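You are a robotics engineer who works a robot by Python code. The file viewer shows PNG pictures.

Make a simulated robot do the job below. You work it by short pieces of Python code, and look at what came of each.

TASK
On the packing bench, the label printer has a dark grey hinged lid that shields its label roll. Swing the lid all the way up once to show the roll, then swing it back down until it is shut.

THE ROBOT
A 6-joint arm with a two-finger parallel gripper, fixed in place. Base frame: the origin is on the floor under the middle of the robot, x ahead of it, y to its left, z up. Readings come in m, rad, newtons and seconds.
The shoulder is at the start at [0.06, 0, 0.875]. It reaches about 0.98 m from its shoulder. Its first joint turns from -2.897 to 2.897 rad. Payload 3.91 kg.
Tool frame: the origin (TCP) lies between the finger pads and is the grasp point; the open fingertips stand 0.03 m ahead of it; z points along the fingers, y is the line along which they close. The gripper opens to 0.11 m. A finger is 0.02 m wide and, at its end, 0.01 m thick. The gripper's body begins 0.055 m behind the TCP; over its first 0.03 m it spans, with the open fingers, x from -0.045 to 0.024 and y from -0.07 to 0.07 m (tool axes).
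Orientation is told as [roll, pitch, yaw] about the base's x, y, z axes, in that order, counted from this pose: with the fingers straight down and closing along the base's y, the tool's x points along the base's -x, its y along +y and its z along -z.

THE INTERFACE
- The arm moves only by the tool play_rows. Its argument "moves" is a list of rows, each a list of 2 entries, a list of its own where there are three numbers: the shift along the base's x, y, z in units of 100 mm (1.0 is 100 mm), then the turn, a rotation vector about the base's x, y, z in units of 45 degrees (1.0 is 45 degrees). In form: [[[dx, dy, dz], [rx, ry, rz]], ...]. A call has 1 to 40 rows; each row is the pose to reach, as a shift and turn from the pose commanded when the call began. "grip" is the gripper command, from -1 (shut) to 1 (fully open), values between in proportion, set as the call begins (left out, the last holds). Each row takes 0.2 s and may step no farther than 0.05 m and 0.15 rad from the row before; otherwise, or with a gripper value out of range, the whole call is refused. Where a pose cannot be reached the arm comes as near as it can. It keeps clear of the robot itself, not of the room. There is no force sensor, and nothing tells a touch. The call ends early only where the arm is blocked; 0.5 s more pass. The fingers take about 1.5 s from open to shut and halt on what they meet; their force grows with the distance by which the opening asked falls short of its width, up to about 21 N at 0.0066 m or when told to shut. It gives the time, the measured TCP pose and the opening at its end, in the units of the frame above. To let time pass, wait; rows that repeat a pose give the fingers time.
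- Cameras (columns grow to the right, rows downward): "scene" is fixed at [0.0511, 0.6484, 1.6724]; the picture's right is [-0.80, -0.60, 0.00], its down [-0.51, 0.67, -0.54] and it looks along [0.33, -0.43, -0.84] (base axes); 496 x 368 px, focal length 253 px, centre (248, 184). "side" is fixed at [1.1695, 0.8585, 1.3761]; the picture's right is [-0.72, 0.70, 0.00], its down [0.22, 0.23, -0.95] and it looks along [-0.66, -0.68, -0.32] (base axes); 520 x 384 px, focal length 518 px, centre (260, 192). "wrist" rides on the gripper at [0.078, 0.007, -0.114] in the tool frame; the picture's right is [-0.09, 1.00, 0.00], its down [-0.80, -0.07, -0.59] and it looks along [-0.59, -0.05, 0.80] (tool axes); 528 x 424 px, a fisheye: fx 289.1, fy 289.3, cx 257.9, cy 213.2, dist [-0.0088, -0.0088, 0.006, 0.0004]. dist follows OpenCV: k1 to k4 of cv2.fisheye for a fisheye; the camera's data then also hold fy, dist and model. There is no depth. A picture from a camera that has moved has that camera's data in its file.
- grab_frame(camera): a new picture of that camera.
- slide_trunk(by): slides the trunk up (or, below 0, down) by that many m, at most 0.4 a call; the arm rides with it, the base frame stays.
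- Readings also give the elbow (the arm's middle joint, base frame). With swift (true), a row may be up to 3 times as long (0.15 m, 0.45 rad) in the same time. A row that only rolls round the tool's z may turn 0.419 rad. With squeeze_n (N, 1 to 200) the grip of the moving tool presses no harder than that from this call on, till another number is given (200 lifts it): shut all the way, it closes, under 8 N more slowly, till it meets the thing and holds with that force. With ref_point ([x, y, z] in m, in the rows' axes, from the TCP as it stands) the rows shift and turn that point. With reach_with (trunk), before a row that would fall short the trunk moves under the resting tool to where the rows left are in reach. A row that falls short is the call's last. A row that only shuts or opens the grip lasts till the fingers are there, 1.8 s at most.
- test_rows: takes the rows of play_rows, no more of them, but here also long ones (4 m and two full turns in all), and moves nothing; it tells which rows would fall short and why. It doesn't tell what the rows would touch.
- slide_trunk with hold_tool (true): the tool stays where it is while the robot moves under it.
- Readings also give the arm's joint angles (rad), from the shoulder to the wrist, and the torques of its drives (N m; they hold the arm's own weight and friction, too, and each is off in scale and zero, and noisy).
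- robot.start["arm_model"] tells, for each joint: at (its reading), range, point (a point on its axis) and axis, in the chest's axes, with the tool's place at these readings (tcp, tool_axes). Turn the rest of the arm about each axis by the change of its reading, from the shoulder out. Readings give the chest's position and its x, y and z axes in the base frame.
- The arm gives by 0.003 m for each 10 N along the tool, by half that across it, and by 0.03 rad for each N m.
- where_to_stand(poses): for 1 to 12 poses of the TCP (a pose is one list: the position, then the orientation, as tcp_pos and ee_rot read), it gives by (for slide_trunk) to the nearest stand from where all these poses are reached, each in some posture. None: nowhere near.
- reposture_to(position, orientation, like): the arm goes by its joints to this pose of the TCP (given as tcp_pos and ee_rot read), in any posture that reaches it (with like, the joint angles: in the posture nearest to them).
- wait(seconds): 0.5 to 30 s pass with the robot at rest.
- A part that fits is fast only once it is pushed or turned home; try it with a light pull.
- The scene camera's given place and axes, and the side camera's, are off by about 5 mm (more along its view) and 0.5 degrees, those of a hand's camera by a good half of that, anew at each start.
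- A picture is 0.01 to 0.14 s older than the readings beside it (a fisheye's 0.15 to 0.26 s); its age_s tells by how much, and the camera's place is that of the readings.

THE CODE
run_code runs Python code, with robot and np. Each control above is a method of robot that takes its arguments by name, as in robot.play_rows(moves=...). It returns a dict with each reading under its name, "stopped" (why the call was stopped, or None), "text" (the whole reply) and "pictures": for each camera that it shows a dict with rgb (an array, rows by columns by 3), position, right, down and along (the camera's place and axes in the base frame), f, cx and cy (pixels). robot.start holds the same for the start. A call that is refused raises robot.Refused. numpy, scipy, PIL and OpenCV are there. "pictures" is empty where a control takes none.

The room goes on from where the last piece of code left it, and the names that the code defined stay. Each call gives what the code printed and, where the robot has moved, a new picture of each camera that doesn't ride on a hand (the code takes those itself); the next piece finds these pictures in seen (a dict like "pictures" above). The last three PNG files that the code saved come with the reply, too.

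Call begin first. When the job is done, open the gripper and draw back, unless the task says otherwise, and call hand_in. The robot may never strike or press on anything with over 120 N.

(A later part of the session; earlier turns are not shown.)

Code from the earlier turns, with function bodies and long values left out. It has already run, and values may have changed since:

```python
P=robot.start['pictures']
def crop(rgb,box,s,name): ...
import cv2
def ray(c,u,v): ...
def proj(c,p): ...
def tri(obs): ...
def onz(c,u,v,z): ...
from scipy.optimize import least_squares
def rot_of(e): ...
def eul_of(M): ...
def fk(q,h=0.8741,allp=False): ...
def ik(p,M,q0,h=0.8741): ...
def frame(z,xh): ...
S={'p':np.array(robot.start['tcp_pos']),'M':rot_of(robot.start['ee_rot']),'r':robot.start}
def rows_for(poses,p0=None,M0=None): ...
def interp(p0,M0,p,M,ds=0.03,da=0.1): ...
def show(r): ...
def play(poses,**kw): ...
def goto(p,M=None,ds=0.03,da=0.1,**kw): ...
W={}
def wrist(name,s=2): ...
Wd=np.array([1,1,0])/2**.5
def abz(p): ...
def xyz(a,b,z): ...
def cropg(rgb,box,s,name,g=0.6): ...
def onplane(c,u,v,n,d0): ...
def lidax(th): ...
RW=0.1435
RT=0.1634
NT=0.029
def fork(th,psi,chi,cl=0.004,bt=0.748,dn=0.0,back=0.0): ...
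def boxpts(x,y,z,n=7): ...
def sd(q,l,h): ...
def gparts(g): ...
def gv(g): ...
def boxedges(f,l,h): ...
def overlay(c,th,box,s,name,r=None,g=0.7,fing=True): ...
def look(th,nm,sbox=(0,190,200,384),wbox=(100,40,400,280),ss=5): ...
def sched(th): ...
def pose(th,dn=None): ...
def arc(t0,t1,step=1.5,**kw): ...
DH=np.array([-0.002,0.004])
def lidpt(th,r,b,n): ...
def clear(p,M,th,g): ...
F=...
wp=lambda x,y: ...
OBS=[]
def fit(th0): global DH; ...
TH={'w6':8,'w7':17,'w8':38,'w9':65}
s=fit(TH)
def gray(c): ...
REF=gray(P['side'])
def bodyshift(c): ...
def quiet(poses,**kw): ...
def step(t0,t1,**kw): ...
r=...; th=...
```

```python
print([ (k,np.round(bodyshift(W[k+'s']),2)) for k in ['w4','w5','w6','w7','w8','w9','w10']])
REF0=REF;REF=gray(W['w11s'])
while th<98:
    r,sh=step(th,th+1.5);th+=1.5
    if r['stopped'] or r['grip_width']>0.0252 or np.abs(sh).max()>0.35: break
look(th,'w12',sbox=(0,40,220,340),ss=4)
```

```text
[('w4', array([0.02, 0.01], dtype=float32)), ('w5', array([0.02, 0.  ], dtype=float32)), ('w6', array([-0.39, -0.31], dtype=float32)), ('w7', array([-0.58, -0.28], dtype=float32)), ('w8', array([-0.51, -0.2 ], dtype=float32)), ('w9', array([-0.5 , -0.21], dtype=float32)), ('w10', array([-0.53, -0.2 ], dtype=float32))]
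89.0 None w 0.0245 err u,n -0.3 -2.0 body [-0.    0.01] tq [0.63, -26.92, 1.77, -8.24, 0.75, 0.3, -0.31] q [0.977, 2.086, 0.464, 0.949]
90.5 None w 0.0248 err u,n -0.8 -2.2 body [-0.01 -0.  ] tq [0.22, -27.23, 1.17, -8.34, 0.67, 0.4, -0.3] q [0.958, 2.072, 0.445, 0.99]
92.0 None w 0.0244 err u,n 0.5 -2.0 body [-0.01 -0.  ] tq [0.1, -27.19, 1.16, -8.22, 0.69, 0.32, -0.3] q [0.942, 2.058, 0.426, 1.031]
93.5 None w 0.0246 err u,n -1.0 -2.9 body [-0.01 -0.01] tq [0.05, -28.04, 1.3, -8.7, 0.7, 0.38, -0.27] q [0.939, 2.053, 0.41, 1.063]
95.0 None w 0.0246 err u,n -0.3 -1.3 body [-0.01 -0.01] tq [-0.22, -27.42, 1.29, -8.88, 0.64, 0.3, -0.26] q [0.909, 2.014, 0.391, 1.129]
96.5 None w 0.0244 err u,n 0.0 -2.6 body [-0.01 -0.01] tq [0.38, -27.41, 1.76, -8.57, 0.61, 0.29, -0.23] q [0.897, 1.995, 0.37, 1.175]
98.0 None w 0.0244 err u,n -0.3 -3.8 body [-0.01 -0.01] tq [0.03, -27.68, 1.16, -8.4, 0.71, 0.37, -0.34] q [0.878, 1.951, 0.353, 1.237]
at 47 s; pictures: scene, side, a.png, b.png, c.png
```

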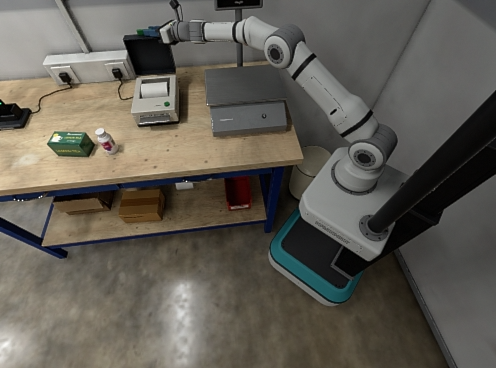

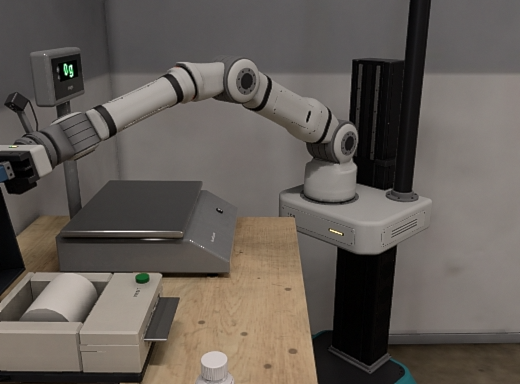

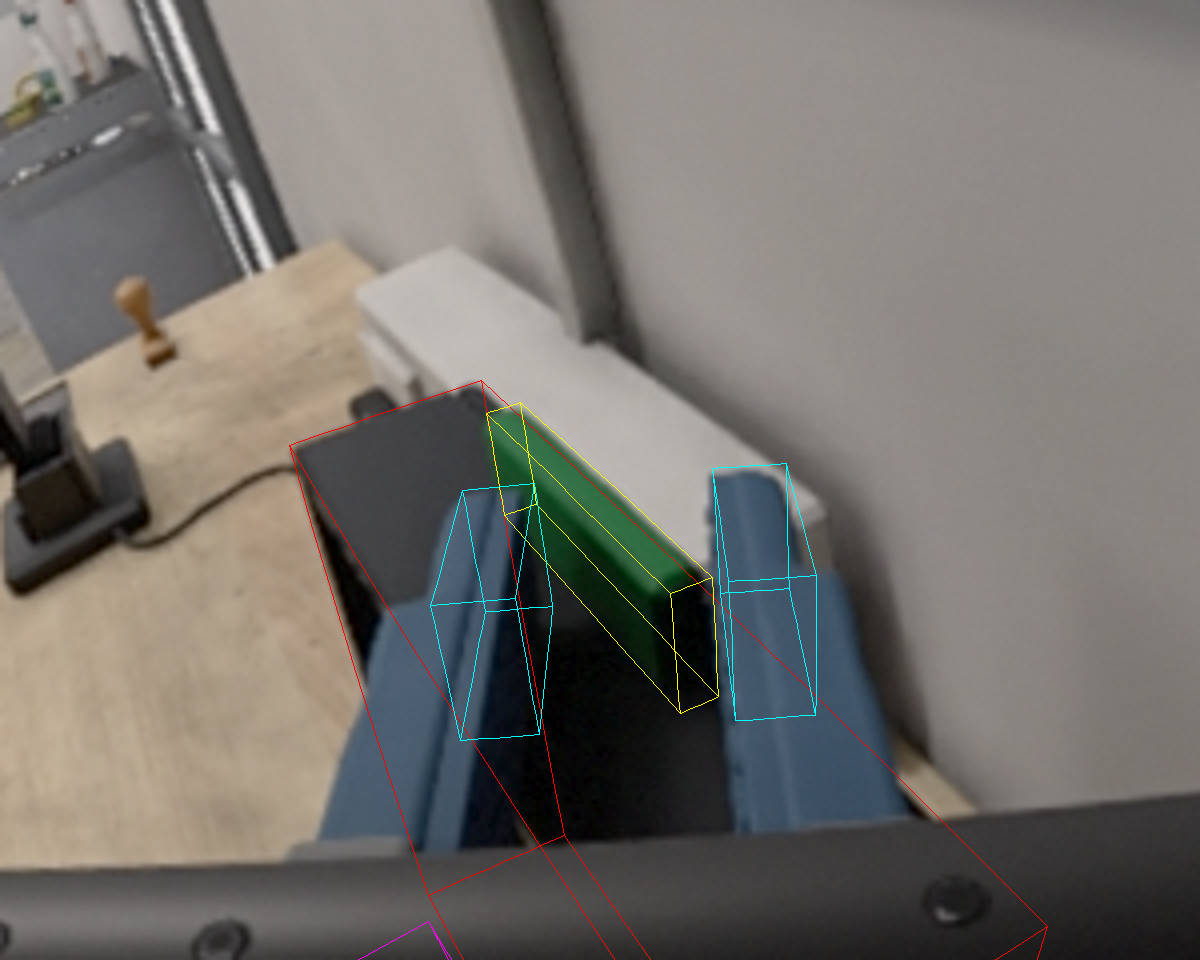

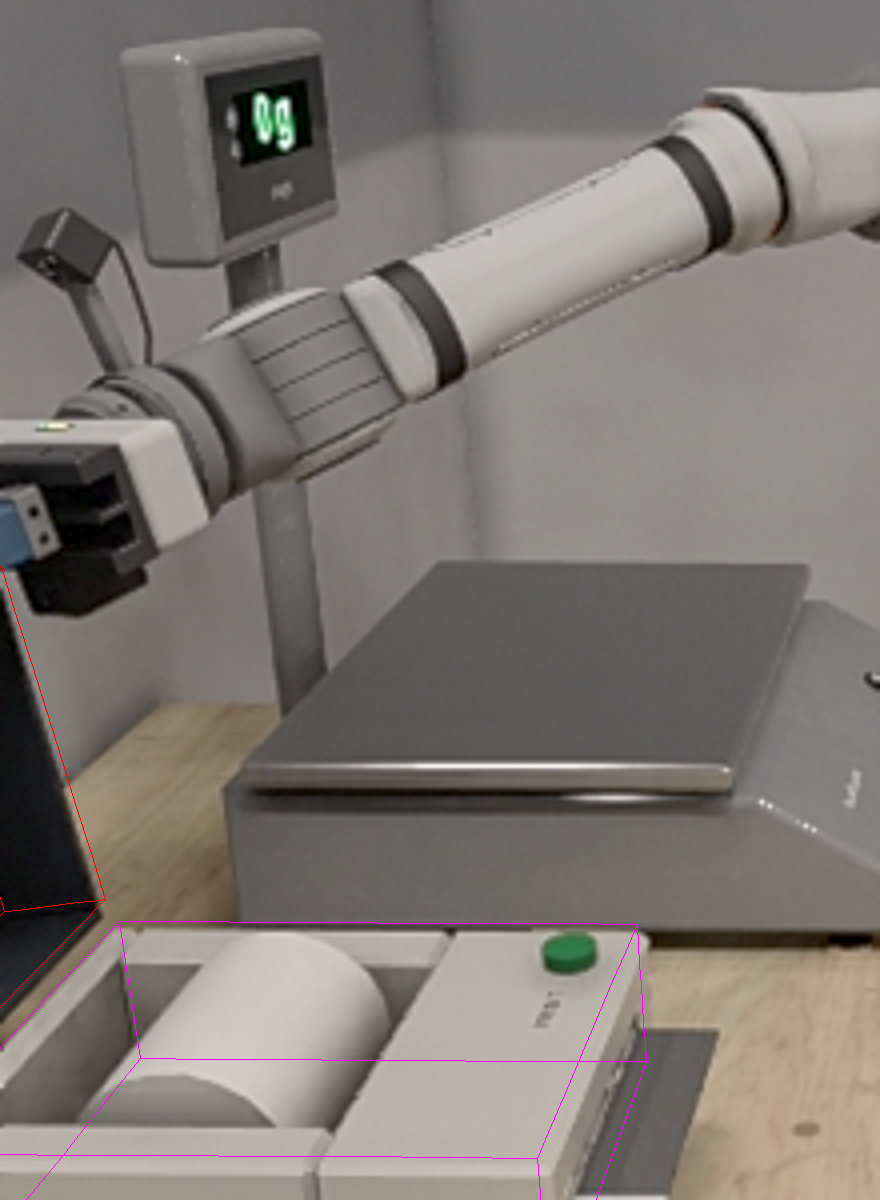

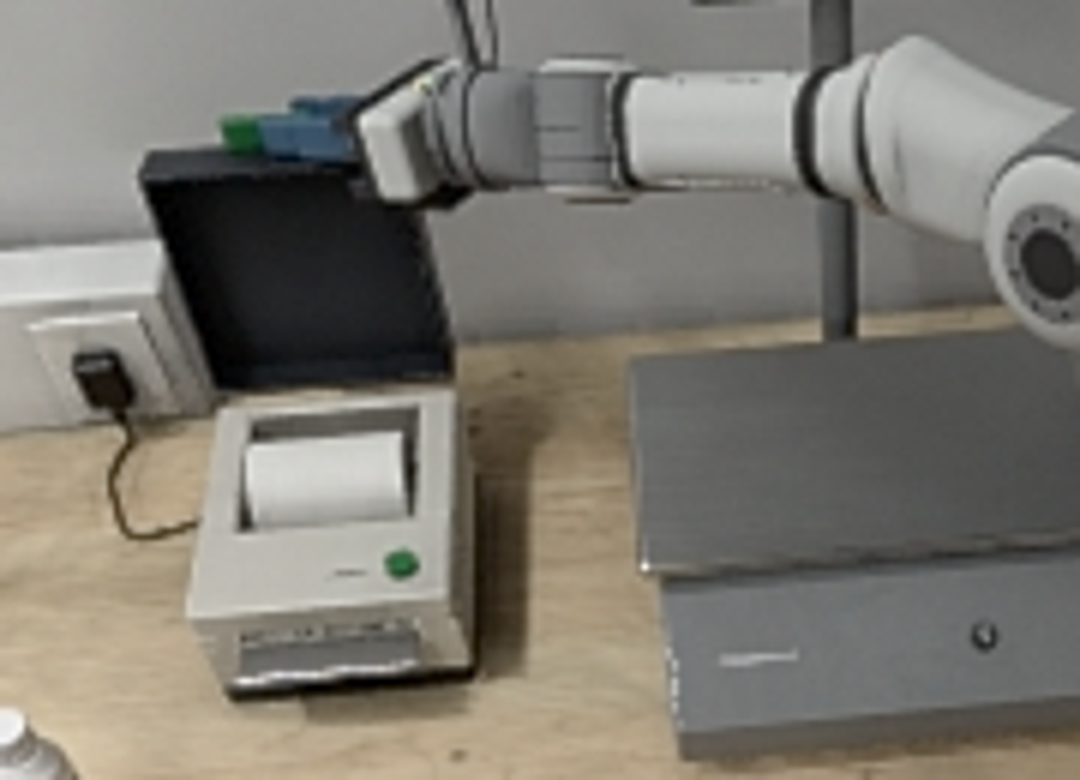

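```python
def edgeang(c):
    g=cv2.GaussianBlur(gray(c),(0,0),0.6);pts=[]
    for y in range(236,264):
        row=g[y,:40];d=np.diff(row);i=int(np.argmax(d))
        if 0<i<len(d)-1:
            x=i+.5+0.5*(d[i-1]-d[i+1])/(d[i-1]-2*d[i]+d[i+1]);pts.append(abz(onplane(c,x,y,Wd,0.675)))
    pts=np.array(pts);k=np.polyfit(pts[:,2],pts[:,0],1)
    return round(90-np.degrees(np.arctan(k[0])),1),round(np.polyval(k,1.04)*1000,2)
def tabc(c):
    a=c['rgb'].astype(int);m=(a[...,1]>a[...,0]+18)&(a[...,1]>a[...,2]+10);m[:100]=0;m[240:]=0;m[:,:180]=0;m[:,320:]=0
    ys,xs=np.nonzero(m);return round(xs.mean(),1),round(ys.mean(),1),int(xs.max())
for k in['w10','w11','w12']: print(edgeang(W[k+'s']),tabc(W[k]))
r=quiet([(S['p'],S['M'])]*3,grip=gv(0.030));w0=r['grip_width'];print(w0)
def meas():
    c=robot.grab_frame(camera='side')['pictures']['side'];w=robot.grab_frame(camera='wrist')['pictures']['wrist']
    m=edgeang(c),tabc(w);print('   ',m);return m
last=meas()
while th<107:
    r,sh=step(th,th+1.5);th+=1.5;m=meas()
    if r['stopped'] or r['grip_width']>w0+0.001 or np.abs(sh).max()>0.35 or m[1][0]<last[1][0]-3: break
    last=m
look(th,'w13',sbox=(0,40,220,340),ss=4)
```

```text
(np.float64(85.1), np.float64(-607.94)) (np.float64(239.9), np.float64(165.6), 262)
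(np.float64(87.7), np.float64(-610.82)) (np.float64(248.1), np.float64(164.7), 272)
(np.float64(97.3), np.float64(-620.44)) (np.float64(243.5), np.float64(166.0), 271)
0.0306
    ((np.float64(98.8), np.float64(-621.8)), (np.float64(248.1), np.float64(166.3), 277))
99.5 None w 0.0308 err u,n 0.1 -1.4 body [-0.01 -0.01] tq [0.6, -28.11, 1.47, -8.52, 0.65, 0.12, -0.27] q [0.848, 1.904, 0.328, 1.316]
    ((np.float64(99.6), np.float64(-622.69)), (np.float64(246.0), np.float64(168.7), 275))
101.0 None w 0.0308 err u,n 0.0 -0.4 body [-0.01 -0.  ] tq [0.22, -28.25, 1.34, -8.97, 0.64, 0.08, -0.4] q [0.82, 1.808, 0.316, 1.433]
    ((np.float64(99.6), np.float64(-622.69)), (np.float64(239.0), np.float64(168.2), 268))
at 50 s; pictures: scene, side, a.png, b.png, c.png
```

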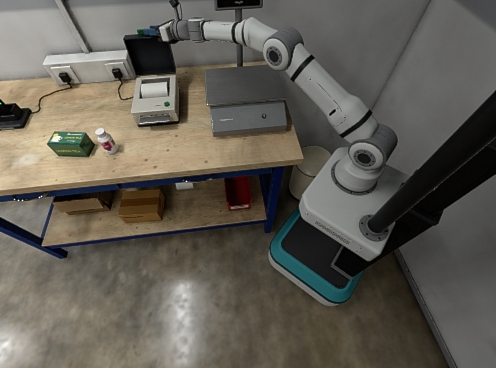

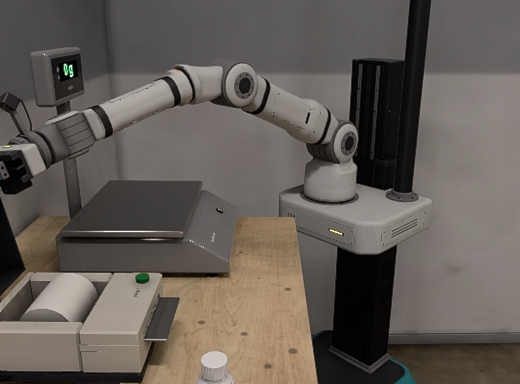

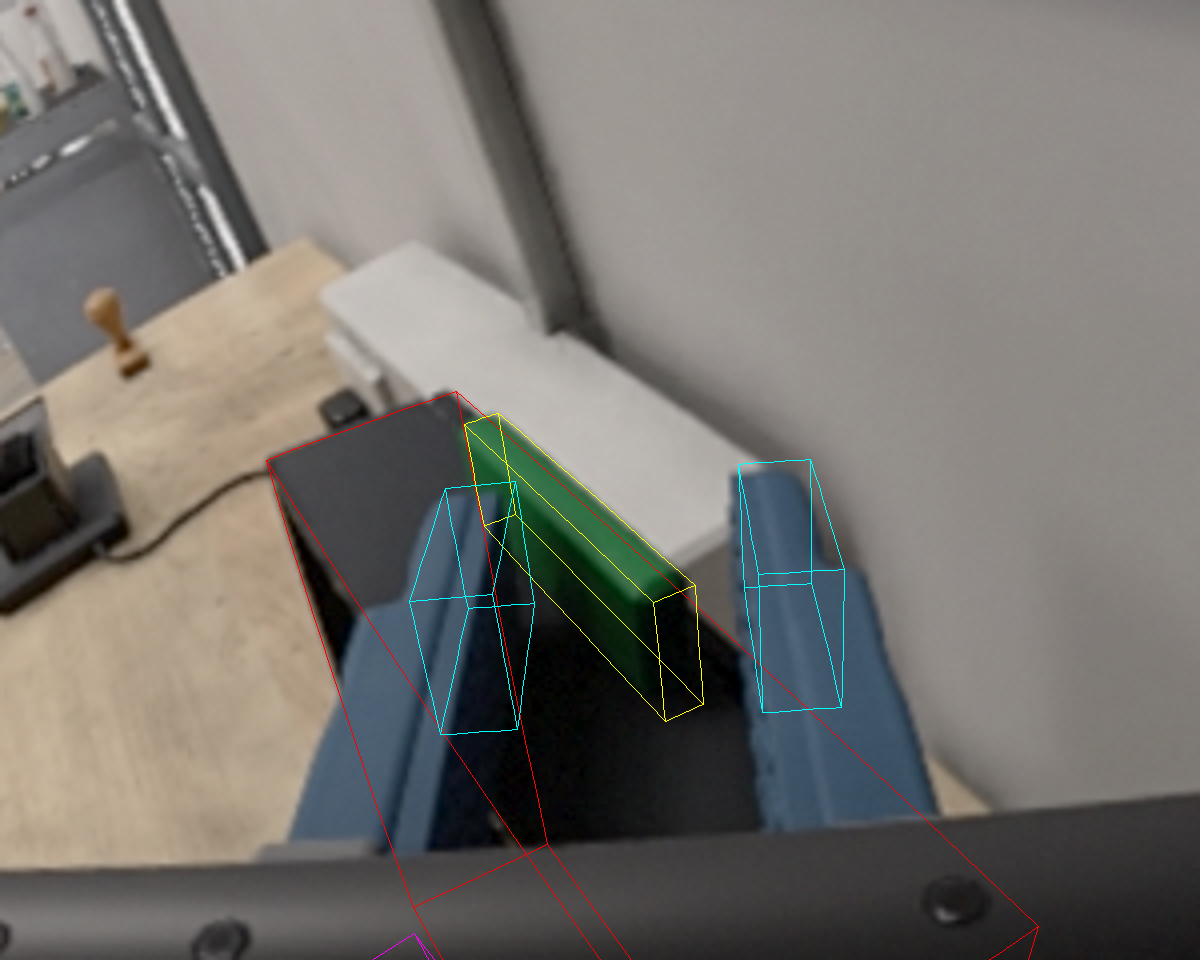

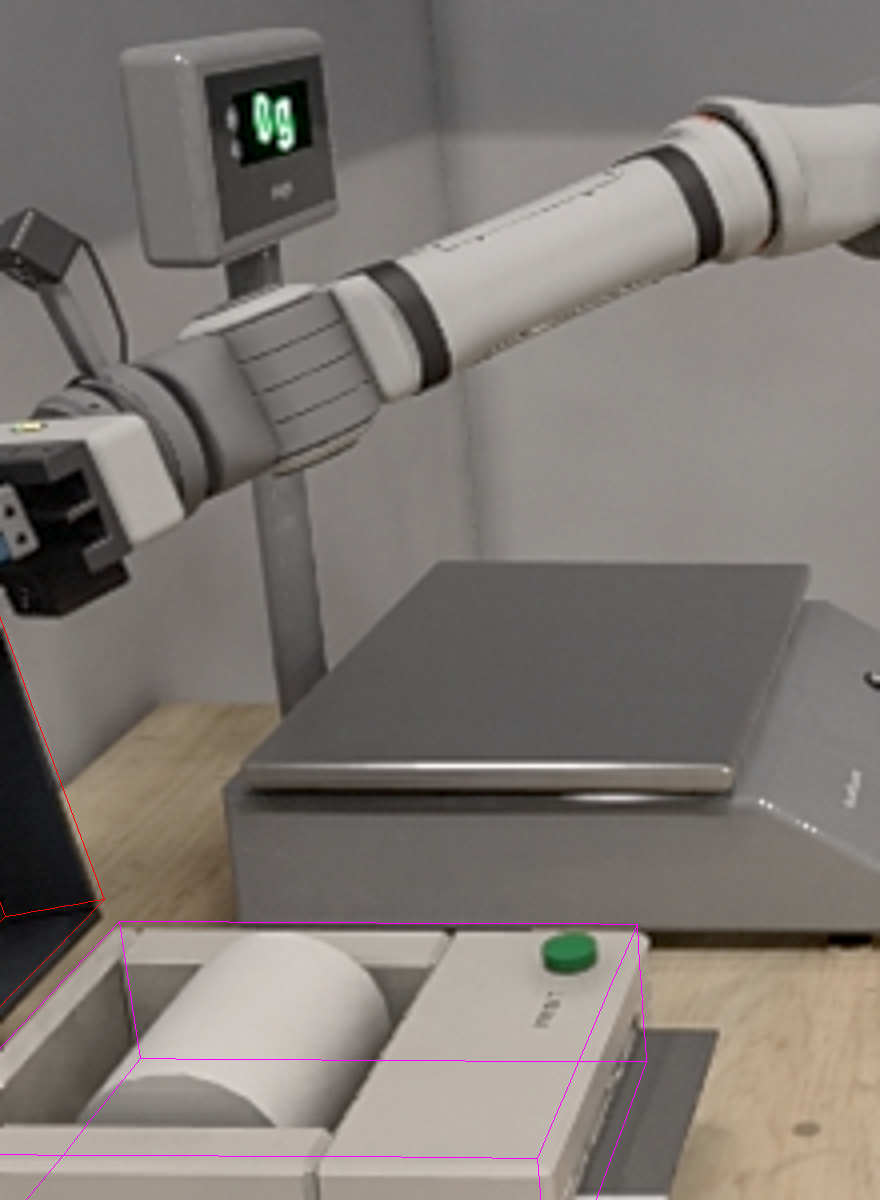

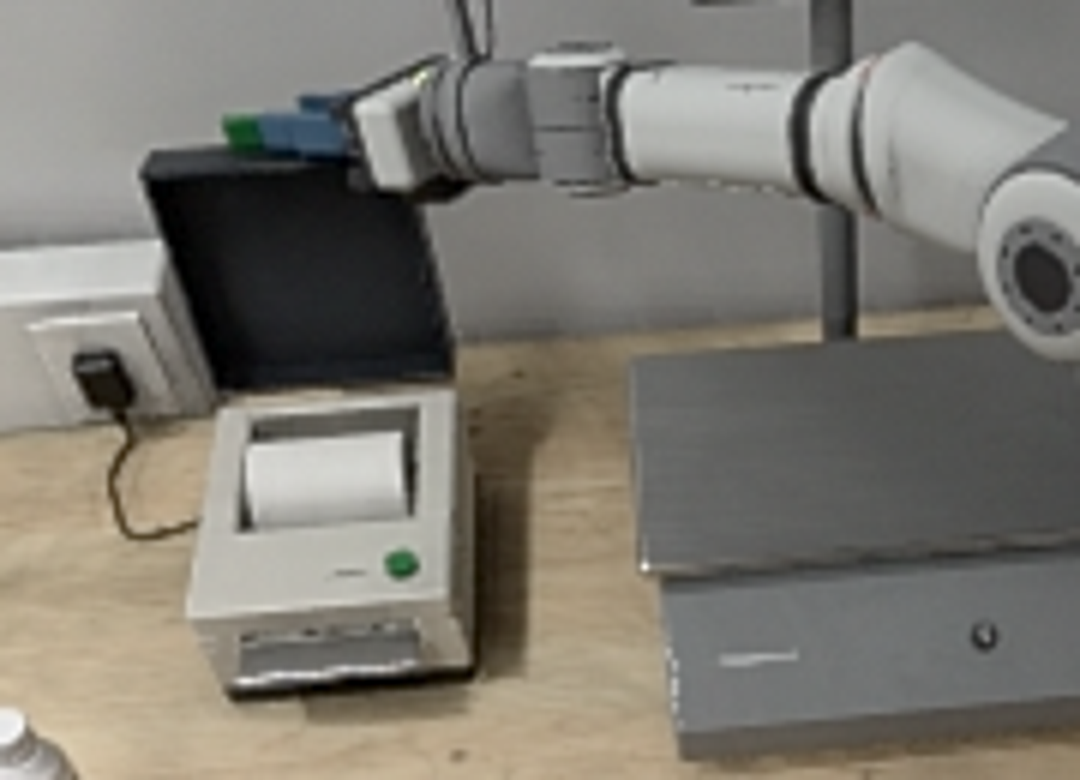

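```python
for i in range(5):
    r,sh=step(th,th+0.7);th+=0.7;m=meas()
    if r['stopped'] or r['grip_width']>w0+0.001 or np.abs(sh).max()>0.2: break
look(100,'w14',sbox=(0,40,220,340),ss=4)
```

```text
101.7 None w 0.0308 err u,n -0.4 -2.1 body [-0.01 -0.01] tq [0.36, -28.33, 1.08, -8.36, 0.67, -0.08, -0.31] q [0.813, 1.794, 0.307, 1.457]
    ((np.float64(99.6), np.float64(-622.69)), (np.float64(235.7), np.float64(167.2), 264))
102.4 None w 0.031 err u,n 1.1 -2.2 body [-0.01 -0.01] tq [2.34, -28.19, 0.76, -8.39, 0.65, -0.55, -0.32] q [0.799, 1.759, 0.3, 1.506]
    ((np.float64(99.7), np.float64(-622.7)), (np.float64(234.2), np.float64(169.4), 261))
103.1 None w 0.0314 err u,n 1.5 -4.2 body [-0.03 -0.  ] tq [3.36, -26.68, 1.77, -8.33, 0.62, -0.93, -0.27] q [0.796, 1.716, 0.293, 1.564]
    ((np.float64(99.6), np.float64(-622.72)), (np.float64(234.2), np.float64(170.3), 261))
103.8 None w 0.032 err u,n 1.5 -6.3 body [-0.03 -0.02] tq [6.0, -26.11, 1.32, -8.75, 0.53, -1.65, -0.21] q [0.789, 1.707, 0.3, 1.581]
    ((np.float64(99.6), np.float64(-622.71)), (np.float64(233.5), np.float64(170.0), 260))
at 54 s; pictures: scene, side, a.png, b.png, c.png
```

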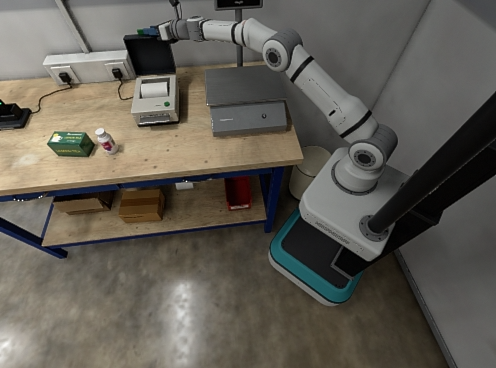

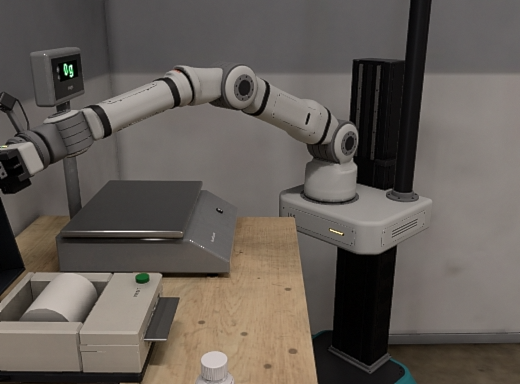

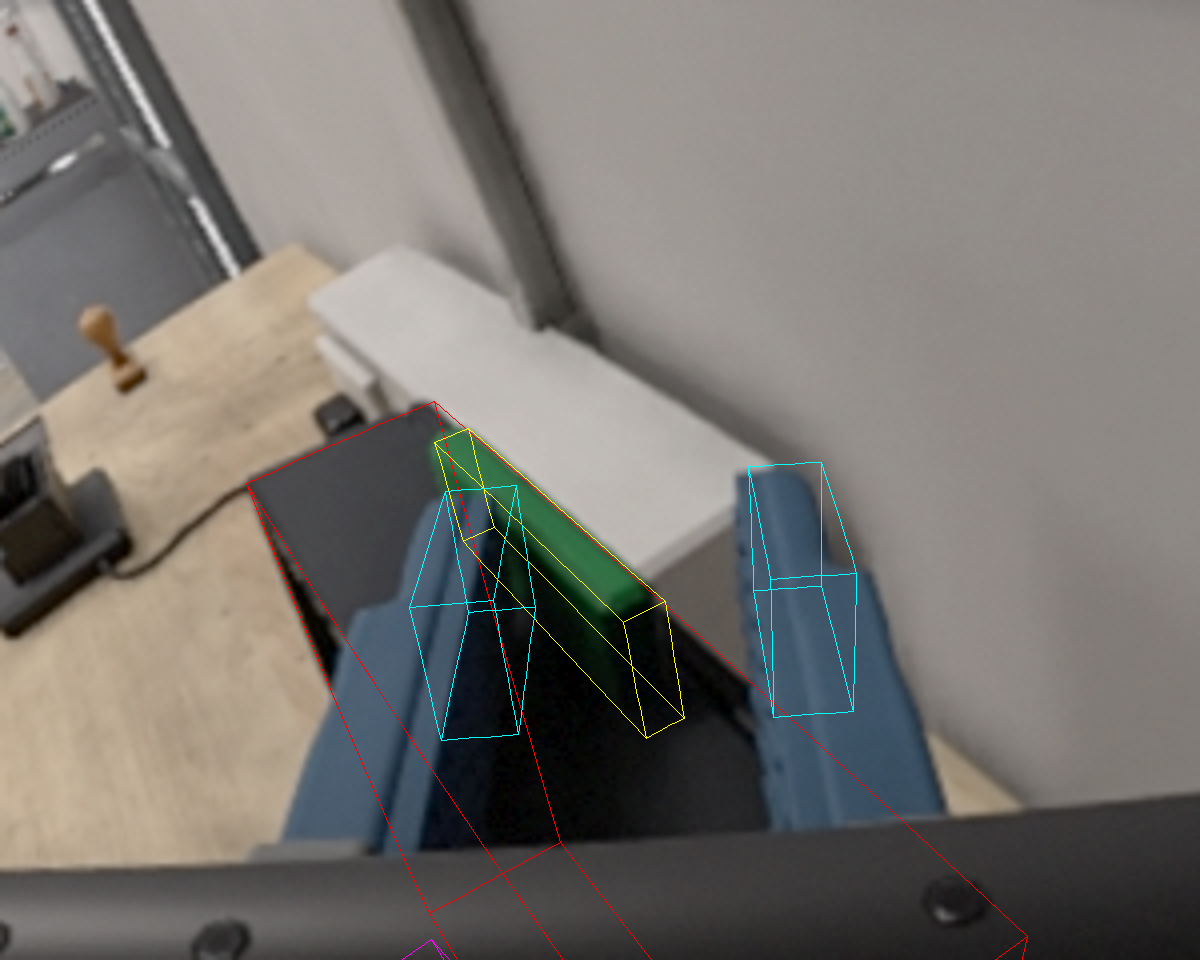

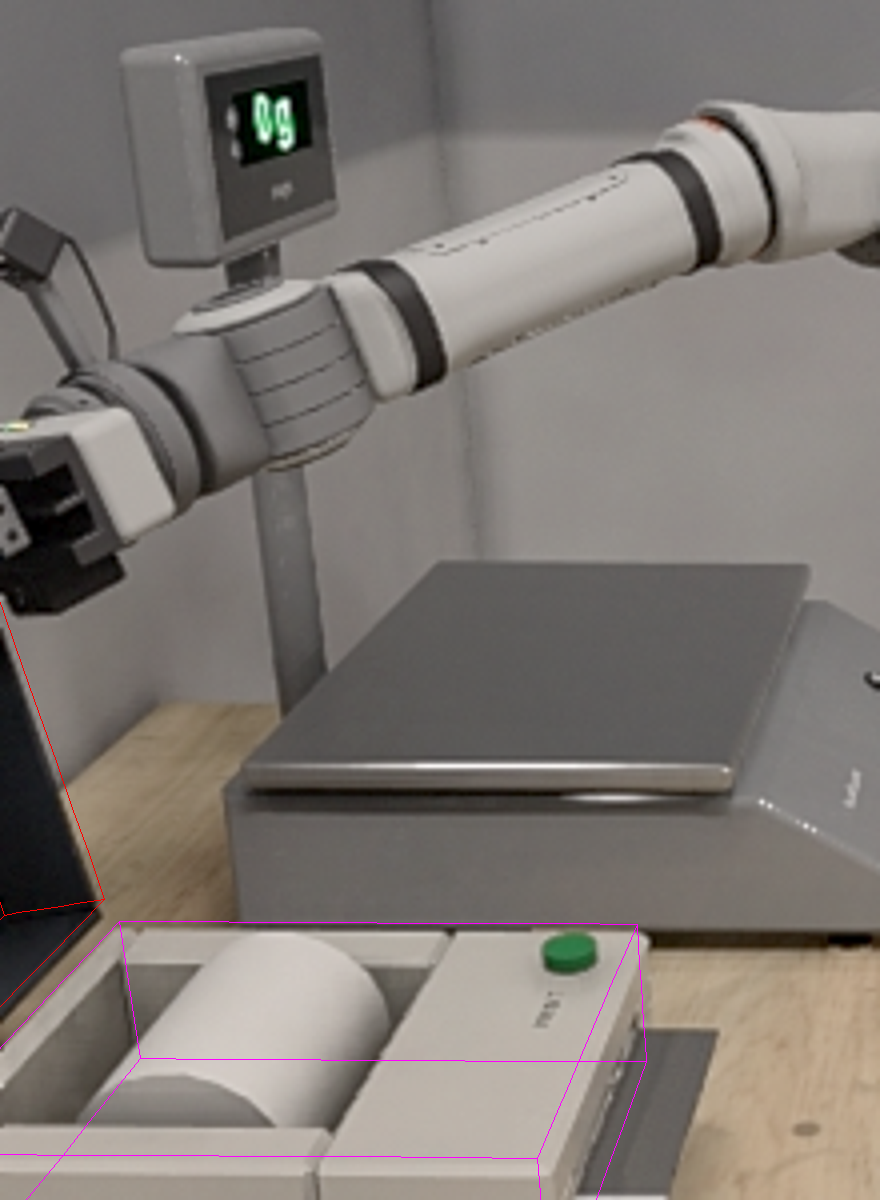

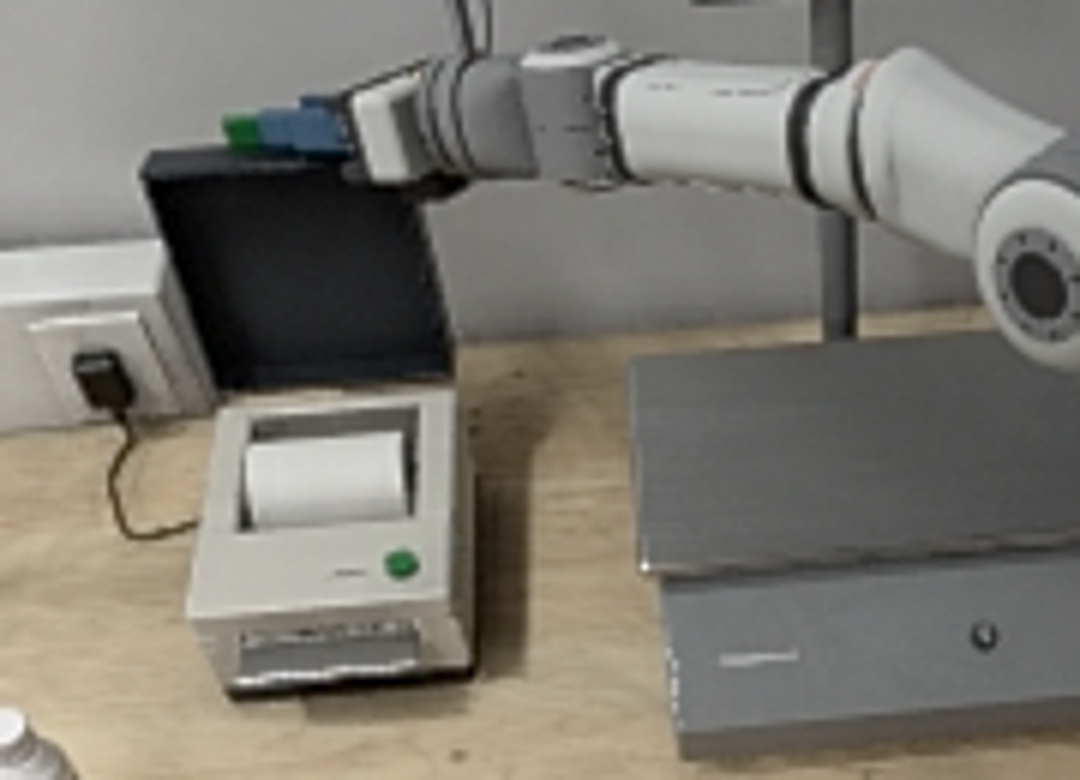

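```python
r=arc(th,100.5,1);robot.wait(seconds=2);meas()
r=arc(100.5,90,1.0)
r=quiet([(S['p'],S['M'])]*3,grip=gv(0.024))
r=arc(90,55,1.3)
look(53,'w15',sbox=(0,100,220,380),ss=4)
```

```text
t 54.9 stop None tcp [0.9787, 0.0453, 1.1487] rot [-0.753, 1.335, 2.669] w 0.0304 
 q [0.017, 1.007, 0.0, 0.834, 1.852, 0.319, 1.382] tq [0.13, -28.62, 1.19, -8.4, 0.73, 0.08, -0.32] chest 1.0649
 err [-0.0012  0.0002  0.0006] [ 0.002  -0.0033  0.0018]
    ((np.float64(99.6), np.float64(-622.7)), (np.float64(239.3), np.float64(168.3), 268))
t 59.5 stop None tcp [0.9578, 0.0647, 1.1558] rot [0.004, 1.467, -2.759] w 0.0304 
 q [0.014, 0.948, 0.0, 0.974, 2.093, 0.454, 0.958] tq [0.48, -27.79, 1.75, -8.74, 0.56, 0.44, -0.25] chest 1.0649
 err [-0.0009  0.0002  0.0009] [-0.     -0.001   0.0005]
t 66.3 stop None tcp [0.8892, 0.1328, 1.1416] rot [1.382, 0.949, -1.072] w 0.0235 
 q [-0.014, 0.836, 0.0, 1.227, 2.014, 0.714, 0.316] tq [0.66, -25.47, 1.22, -7.85, 0.81, 0.28, -0.18] chest 1.0649
 err [-0.0006  0.0014  0.0007] [-0.0013  0.0027  0.0044]
at 67 s; pictures: scene, side, a.png, b.png, c.png
```

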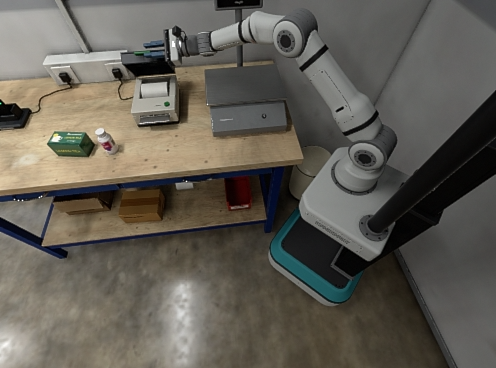

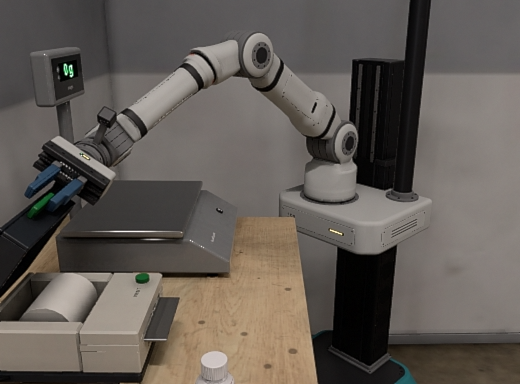

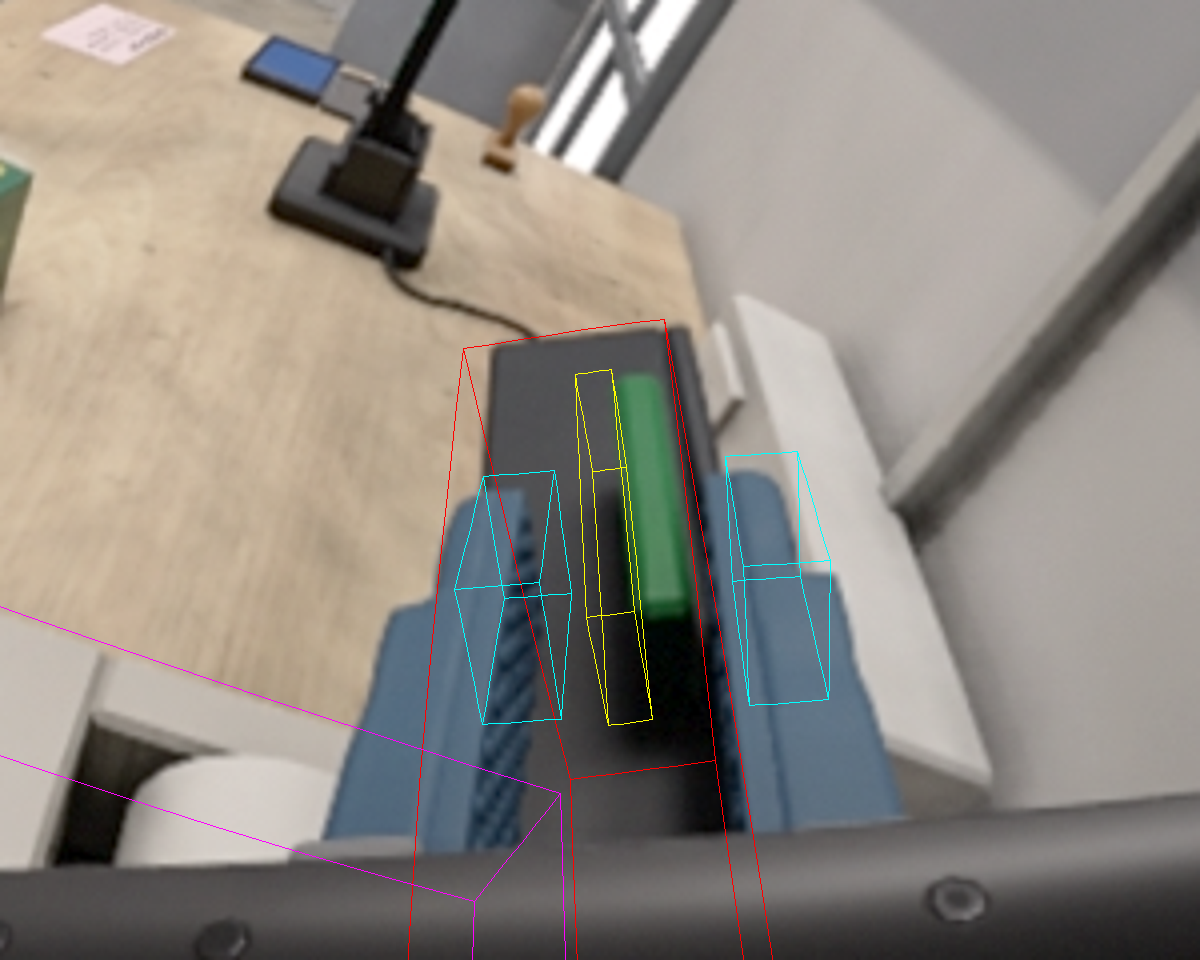

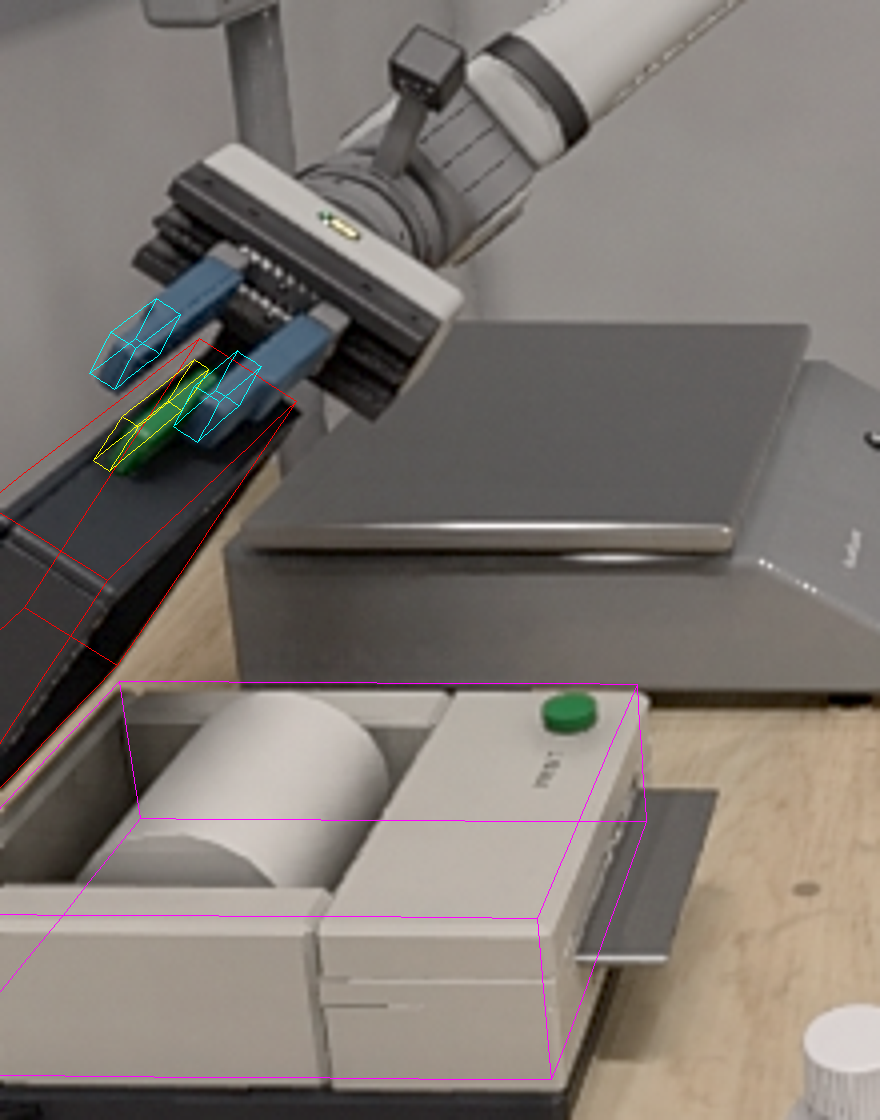

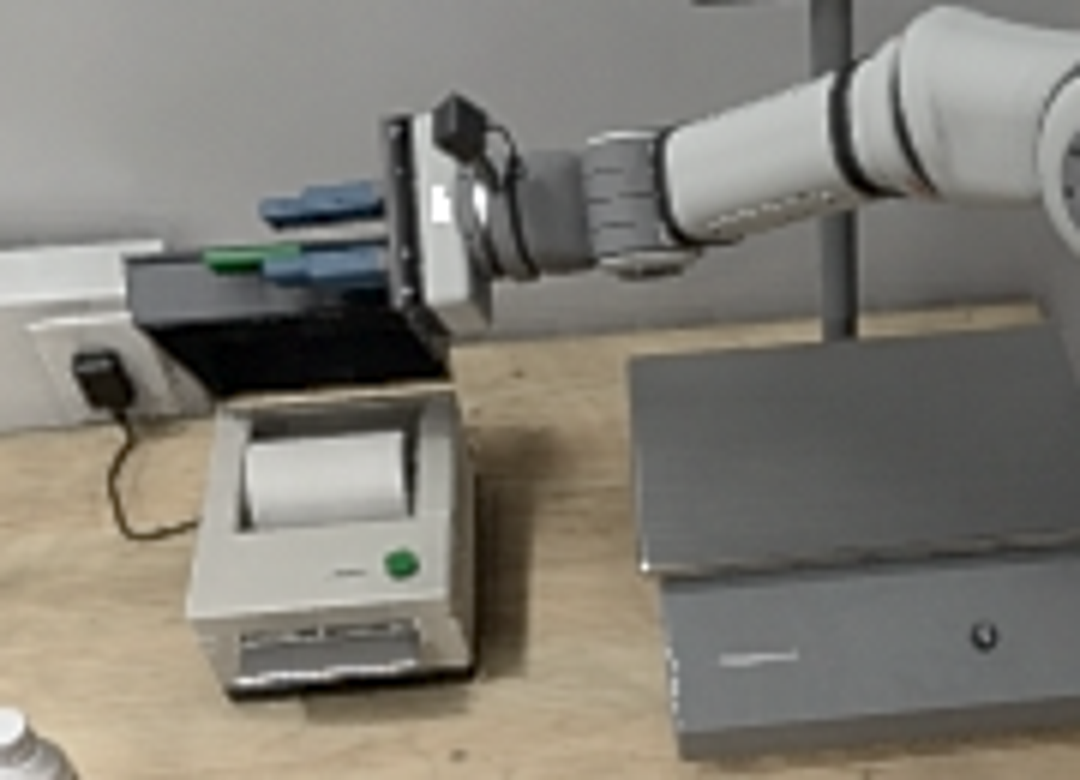

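```python
CL=0.0035
r=arc(55,7,1.3)
robot.wait(seconds=0.5)
print(clear(np.array(r['tcp_pos']),rot_of(r['ee_rot']),5,0.024))
look(5,'w16')
```

```text
t 74.6 stop None tcp [0.8279, 0.1961, 1.0438] rot [1.195, 0.059, -0.948] w 0.0237 
 q [-0.131, 0.785, 0.0, 1.464, 2.021, 0.536, -0.653] tq [-0.22, -25.01, 1.35, -7.4, 0.8, 0.55, -0.24] chest 1.0649
 err [-0.0015  0.0017  0.001 ] [-0.0007  0.0004  0.001 ]
{'f+': {'lid': 5, 'tab': 13}, 'f-': {'base': 27, 'btn': 25, 'lid': 5, 'tab': -2}, 'body': {'base': 27, 'scale': 27, 'lid': 14}, 'cam': {}}
at 75 s; pictures: scene, side, a.png, b.png, c.png
```

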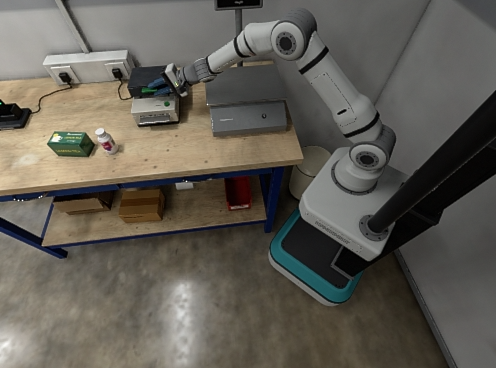

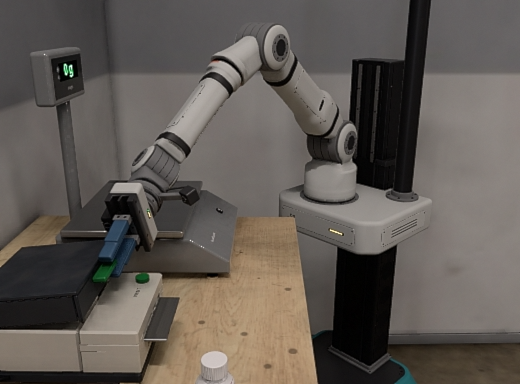

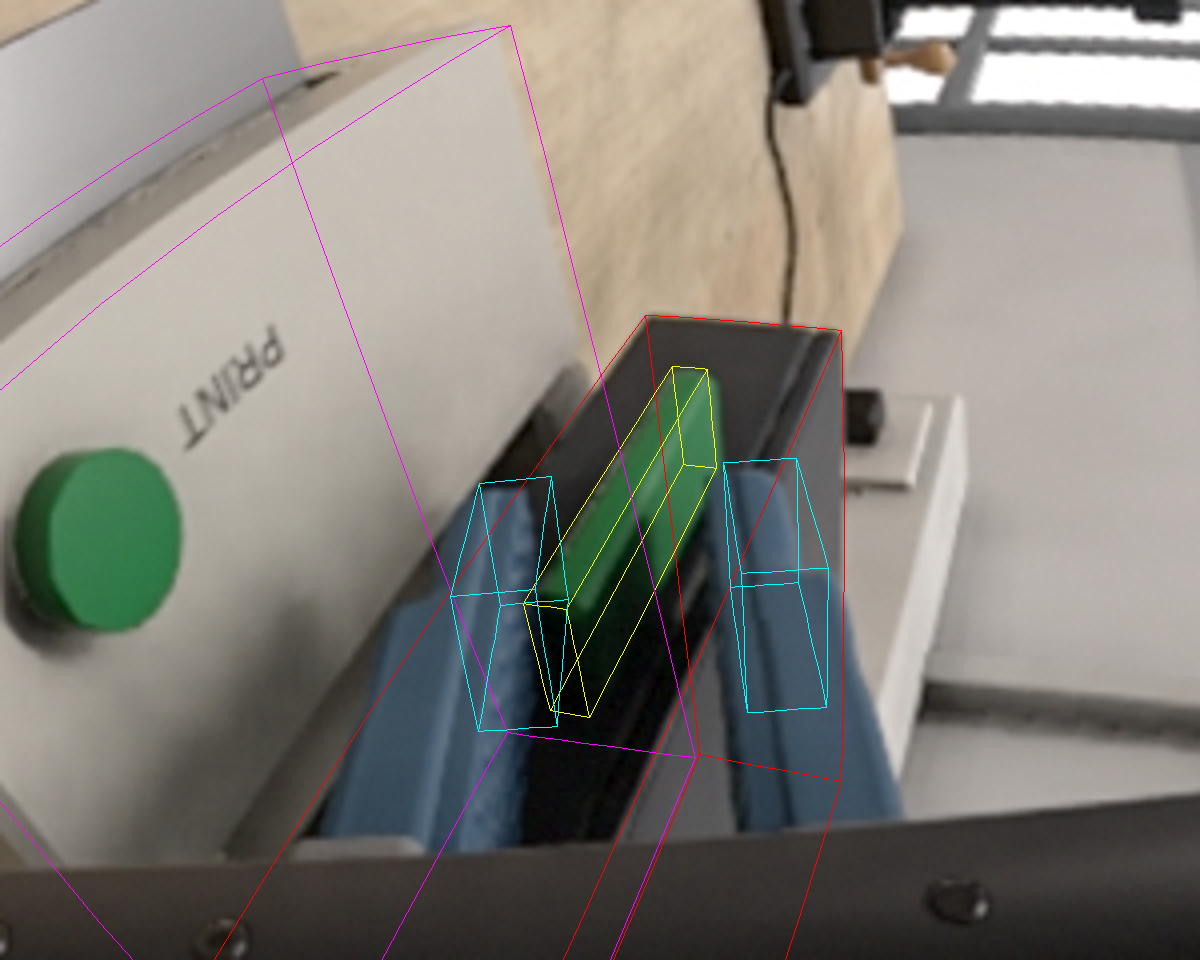

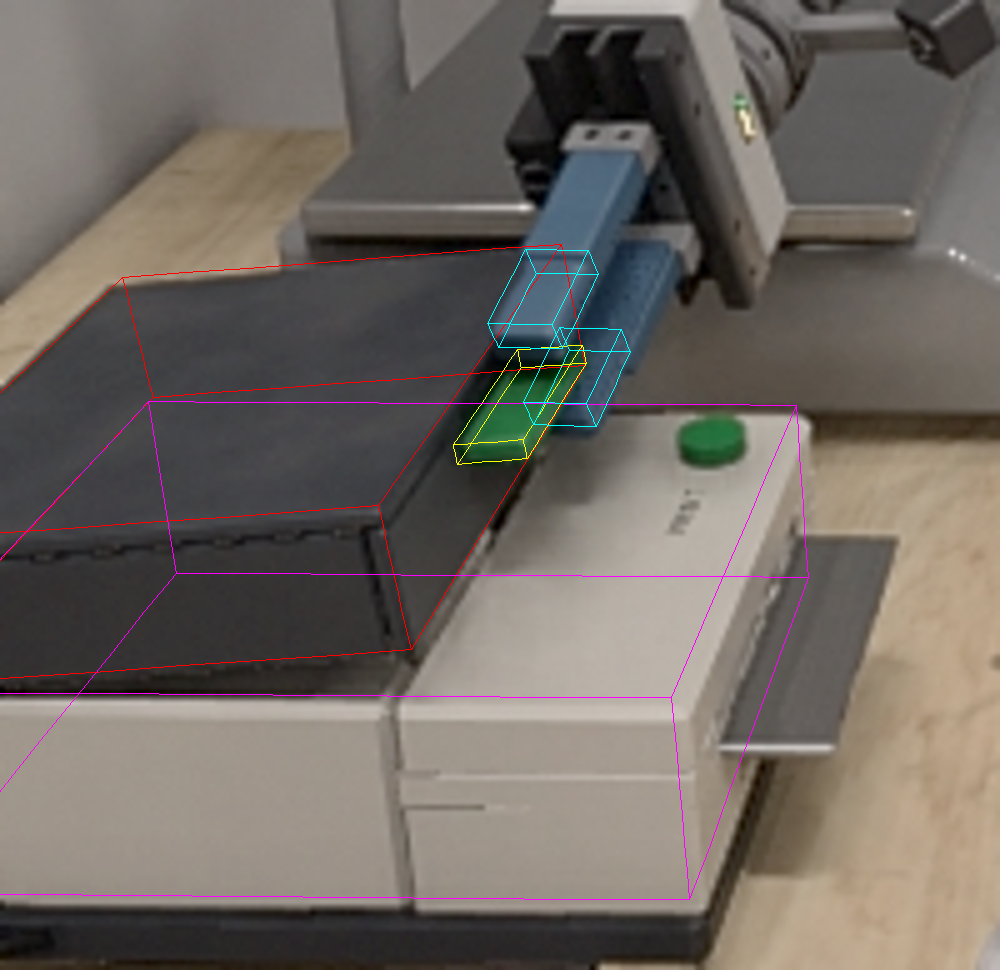

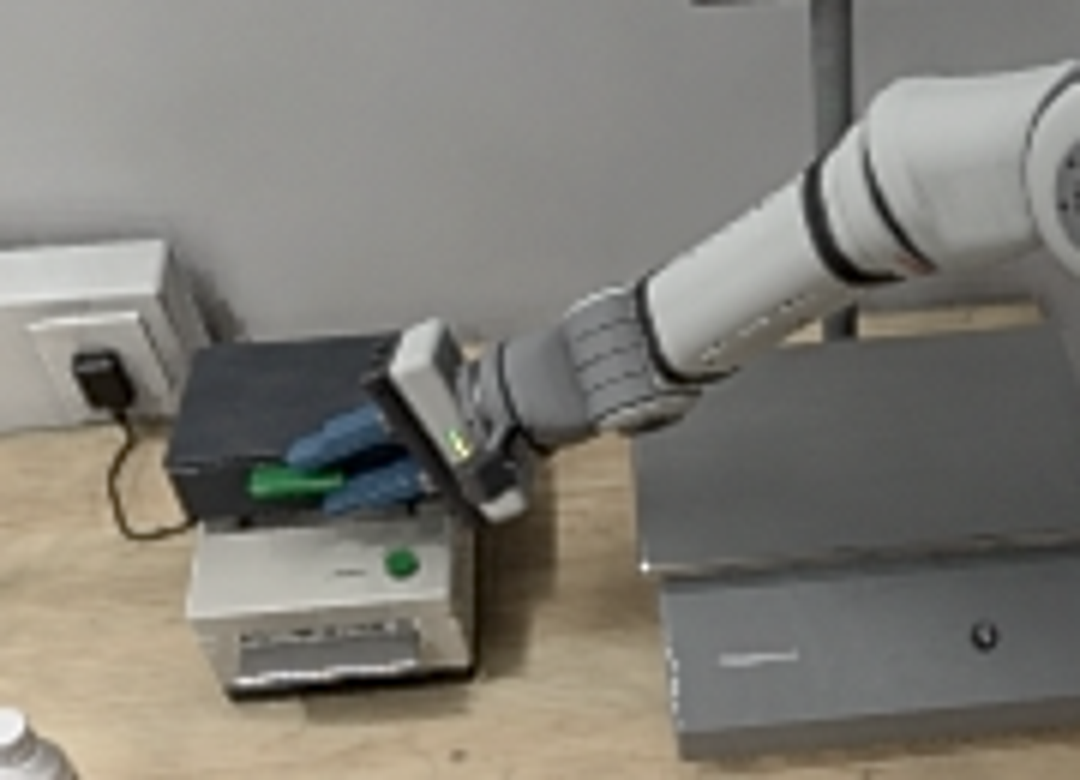

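```python
CL=0.003
r=arc(7,0,0.7)
robot.wait(seconds=0.5)
look(0,'w17')
p,M=fork(0,25,10,back=0.026,dn=0.002)
r=goto(p,M,ds=0.005)
p,M=fork(0,25,10,back=0.06)
r=goto(p+[0,0,0.012],M,ds=0.01)
c=robot.grab_frame(camera='side')['pictures']['side']
a=np.concatenate([P['side']['rgb'][235:384,0:190],c['rgb'][235:384,0:190]],1)
cropg(a,(0,0,380,149),4,'c.png',0.7)
print(bodyshift(c));REF=REF0;print(bodyshift(c))
```

```text
t 77.4 stop None tcp [0.8259, 0.1995, 1.0255] rot [1.161, -0.065, -0.945] w 0.0235 
 q [-0.152, 0.792, 0.0, 1.485, 2.108, 0.476, -0.85] tq [0.59, -23.99, 0.91, -7.14, 0.77, 0.48, -0.3] chest 1.0649
 err [-0.0004  0.001   0.0009] [0.0066 0.0006 0.0003]
t 79.4 stop None tcp [0.8025, 0.1864, 1.0341] rot [1.145, -0.075, -0.944] w 0.0235 
 q [-0.14, 0.723, 0.0, 1.583, 2.117, 0.485, -0.881] tq [0.35, -23.37, 1.37, -6.79, 0.51, 0.39, -0.17] chest 1.0649
 err [-0.0022  0.0017 -0.    ] [ 0.0015 -0.0047  0.0002]
t 80.5 stop None tcp [0.7769, 0.1681, 1.0586] rot [1.144, -0.077, -0.947] w 0.0235 
 q [-0.113, 0.632, 0.0, 1.677, 2.087, 0.503, -0.867] tq [1.12, -20.54, 1.35, -7.54, 0.6, 0.49, -0.22] chest 1.0649
 err [-0.0022  0.0007  0.0003] [-0.0007 -0.0051 -0.0029]
[0.6405 0.7431]
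[-0.0051  0.0118]
at 81 s; pictures: scene, side, a.png, b.png, c.png
```

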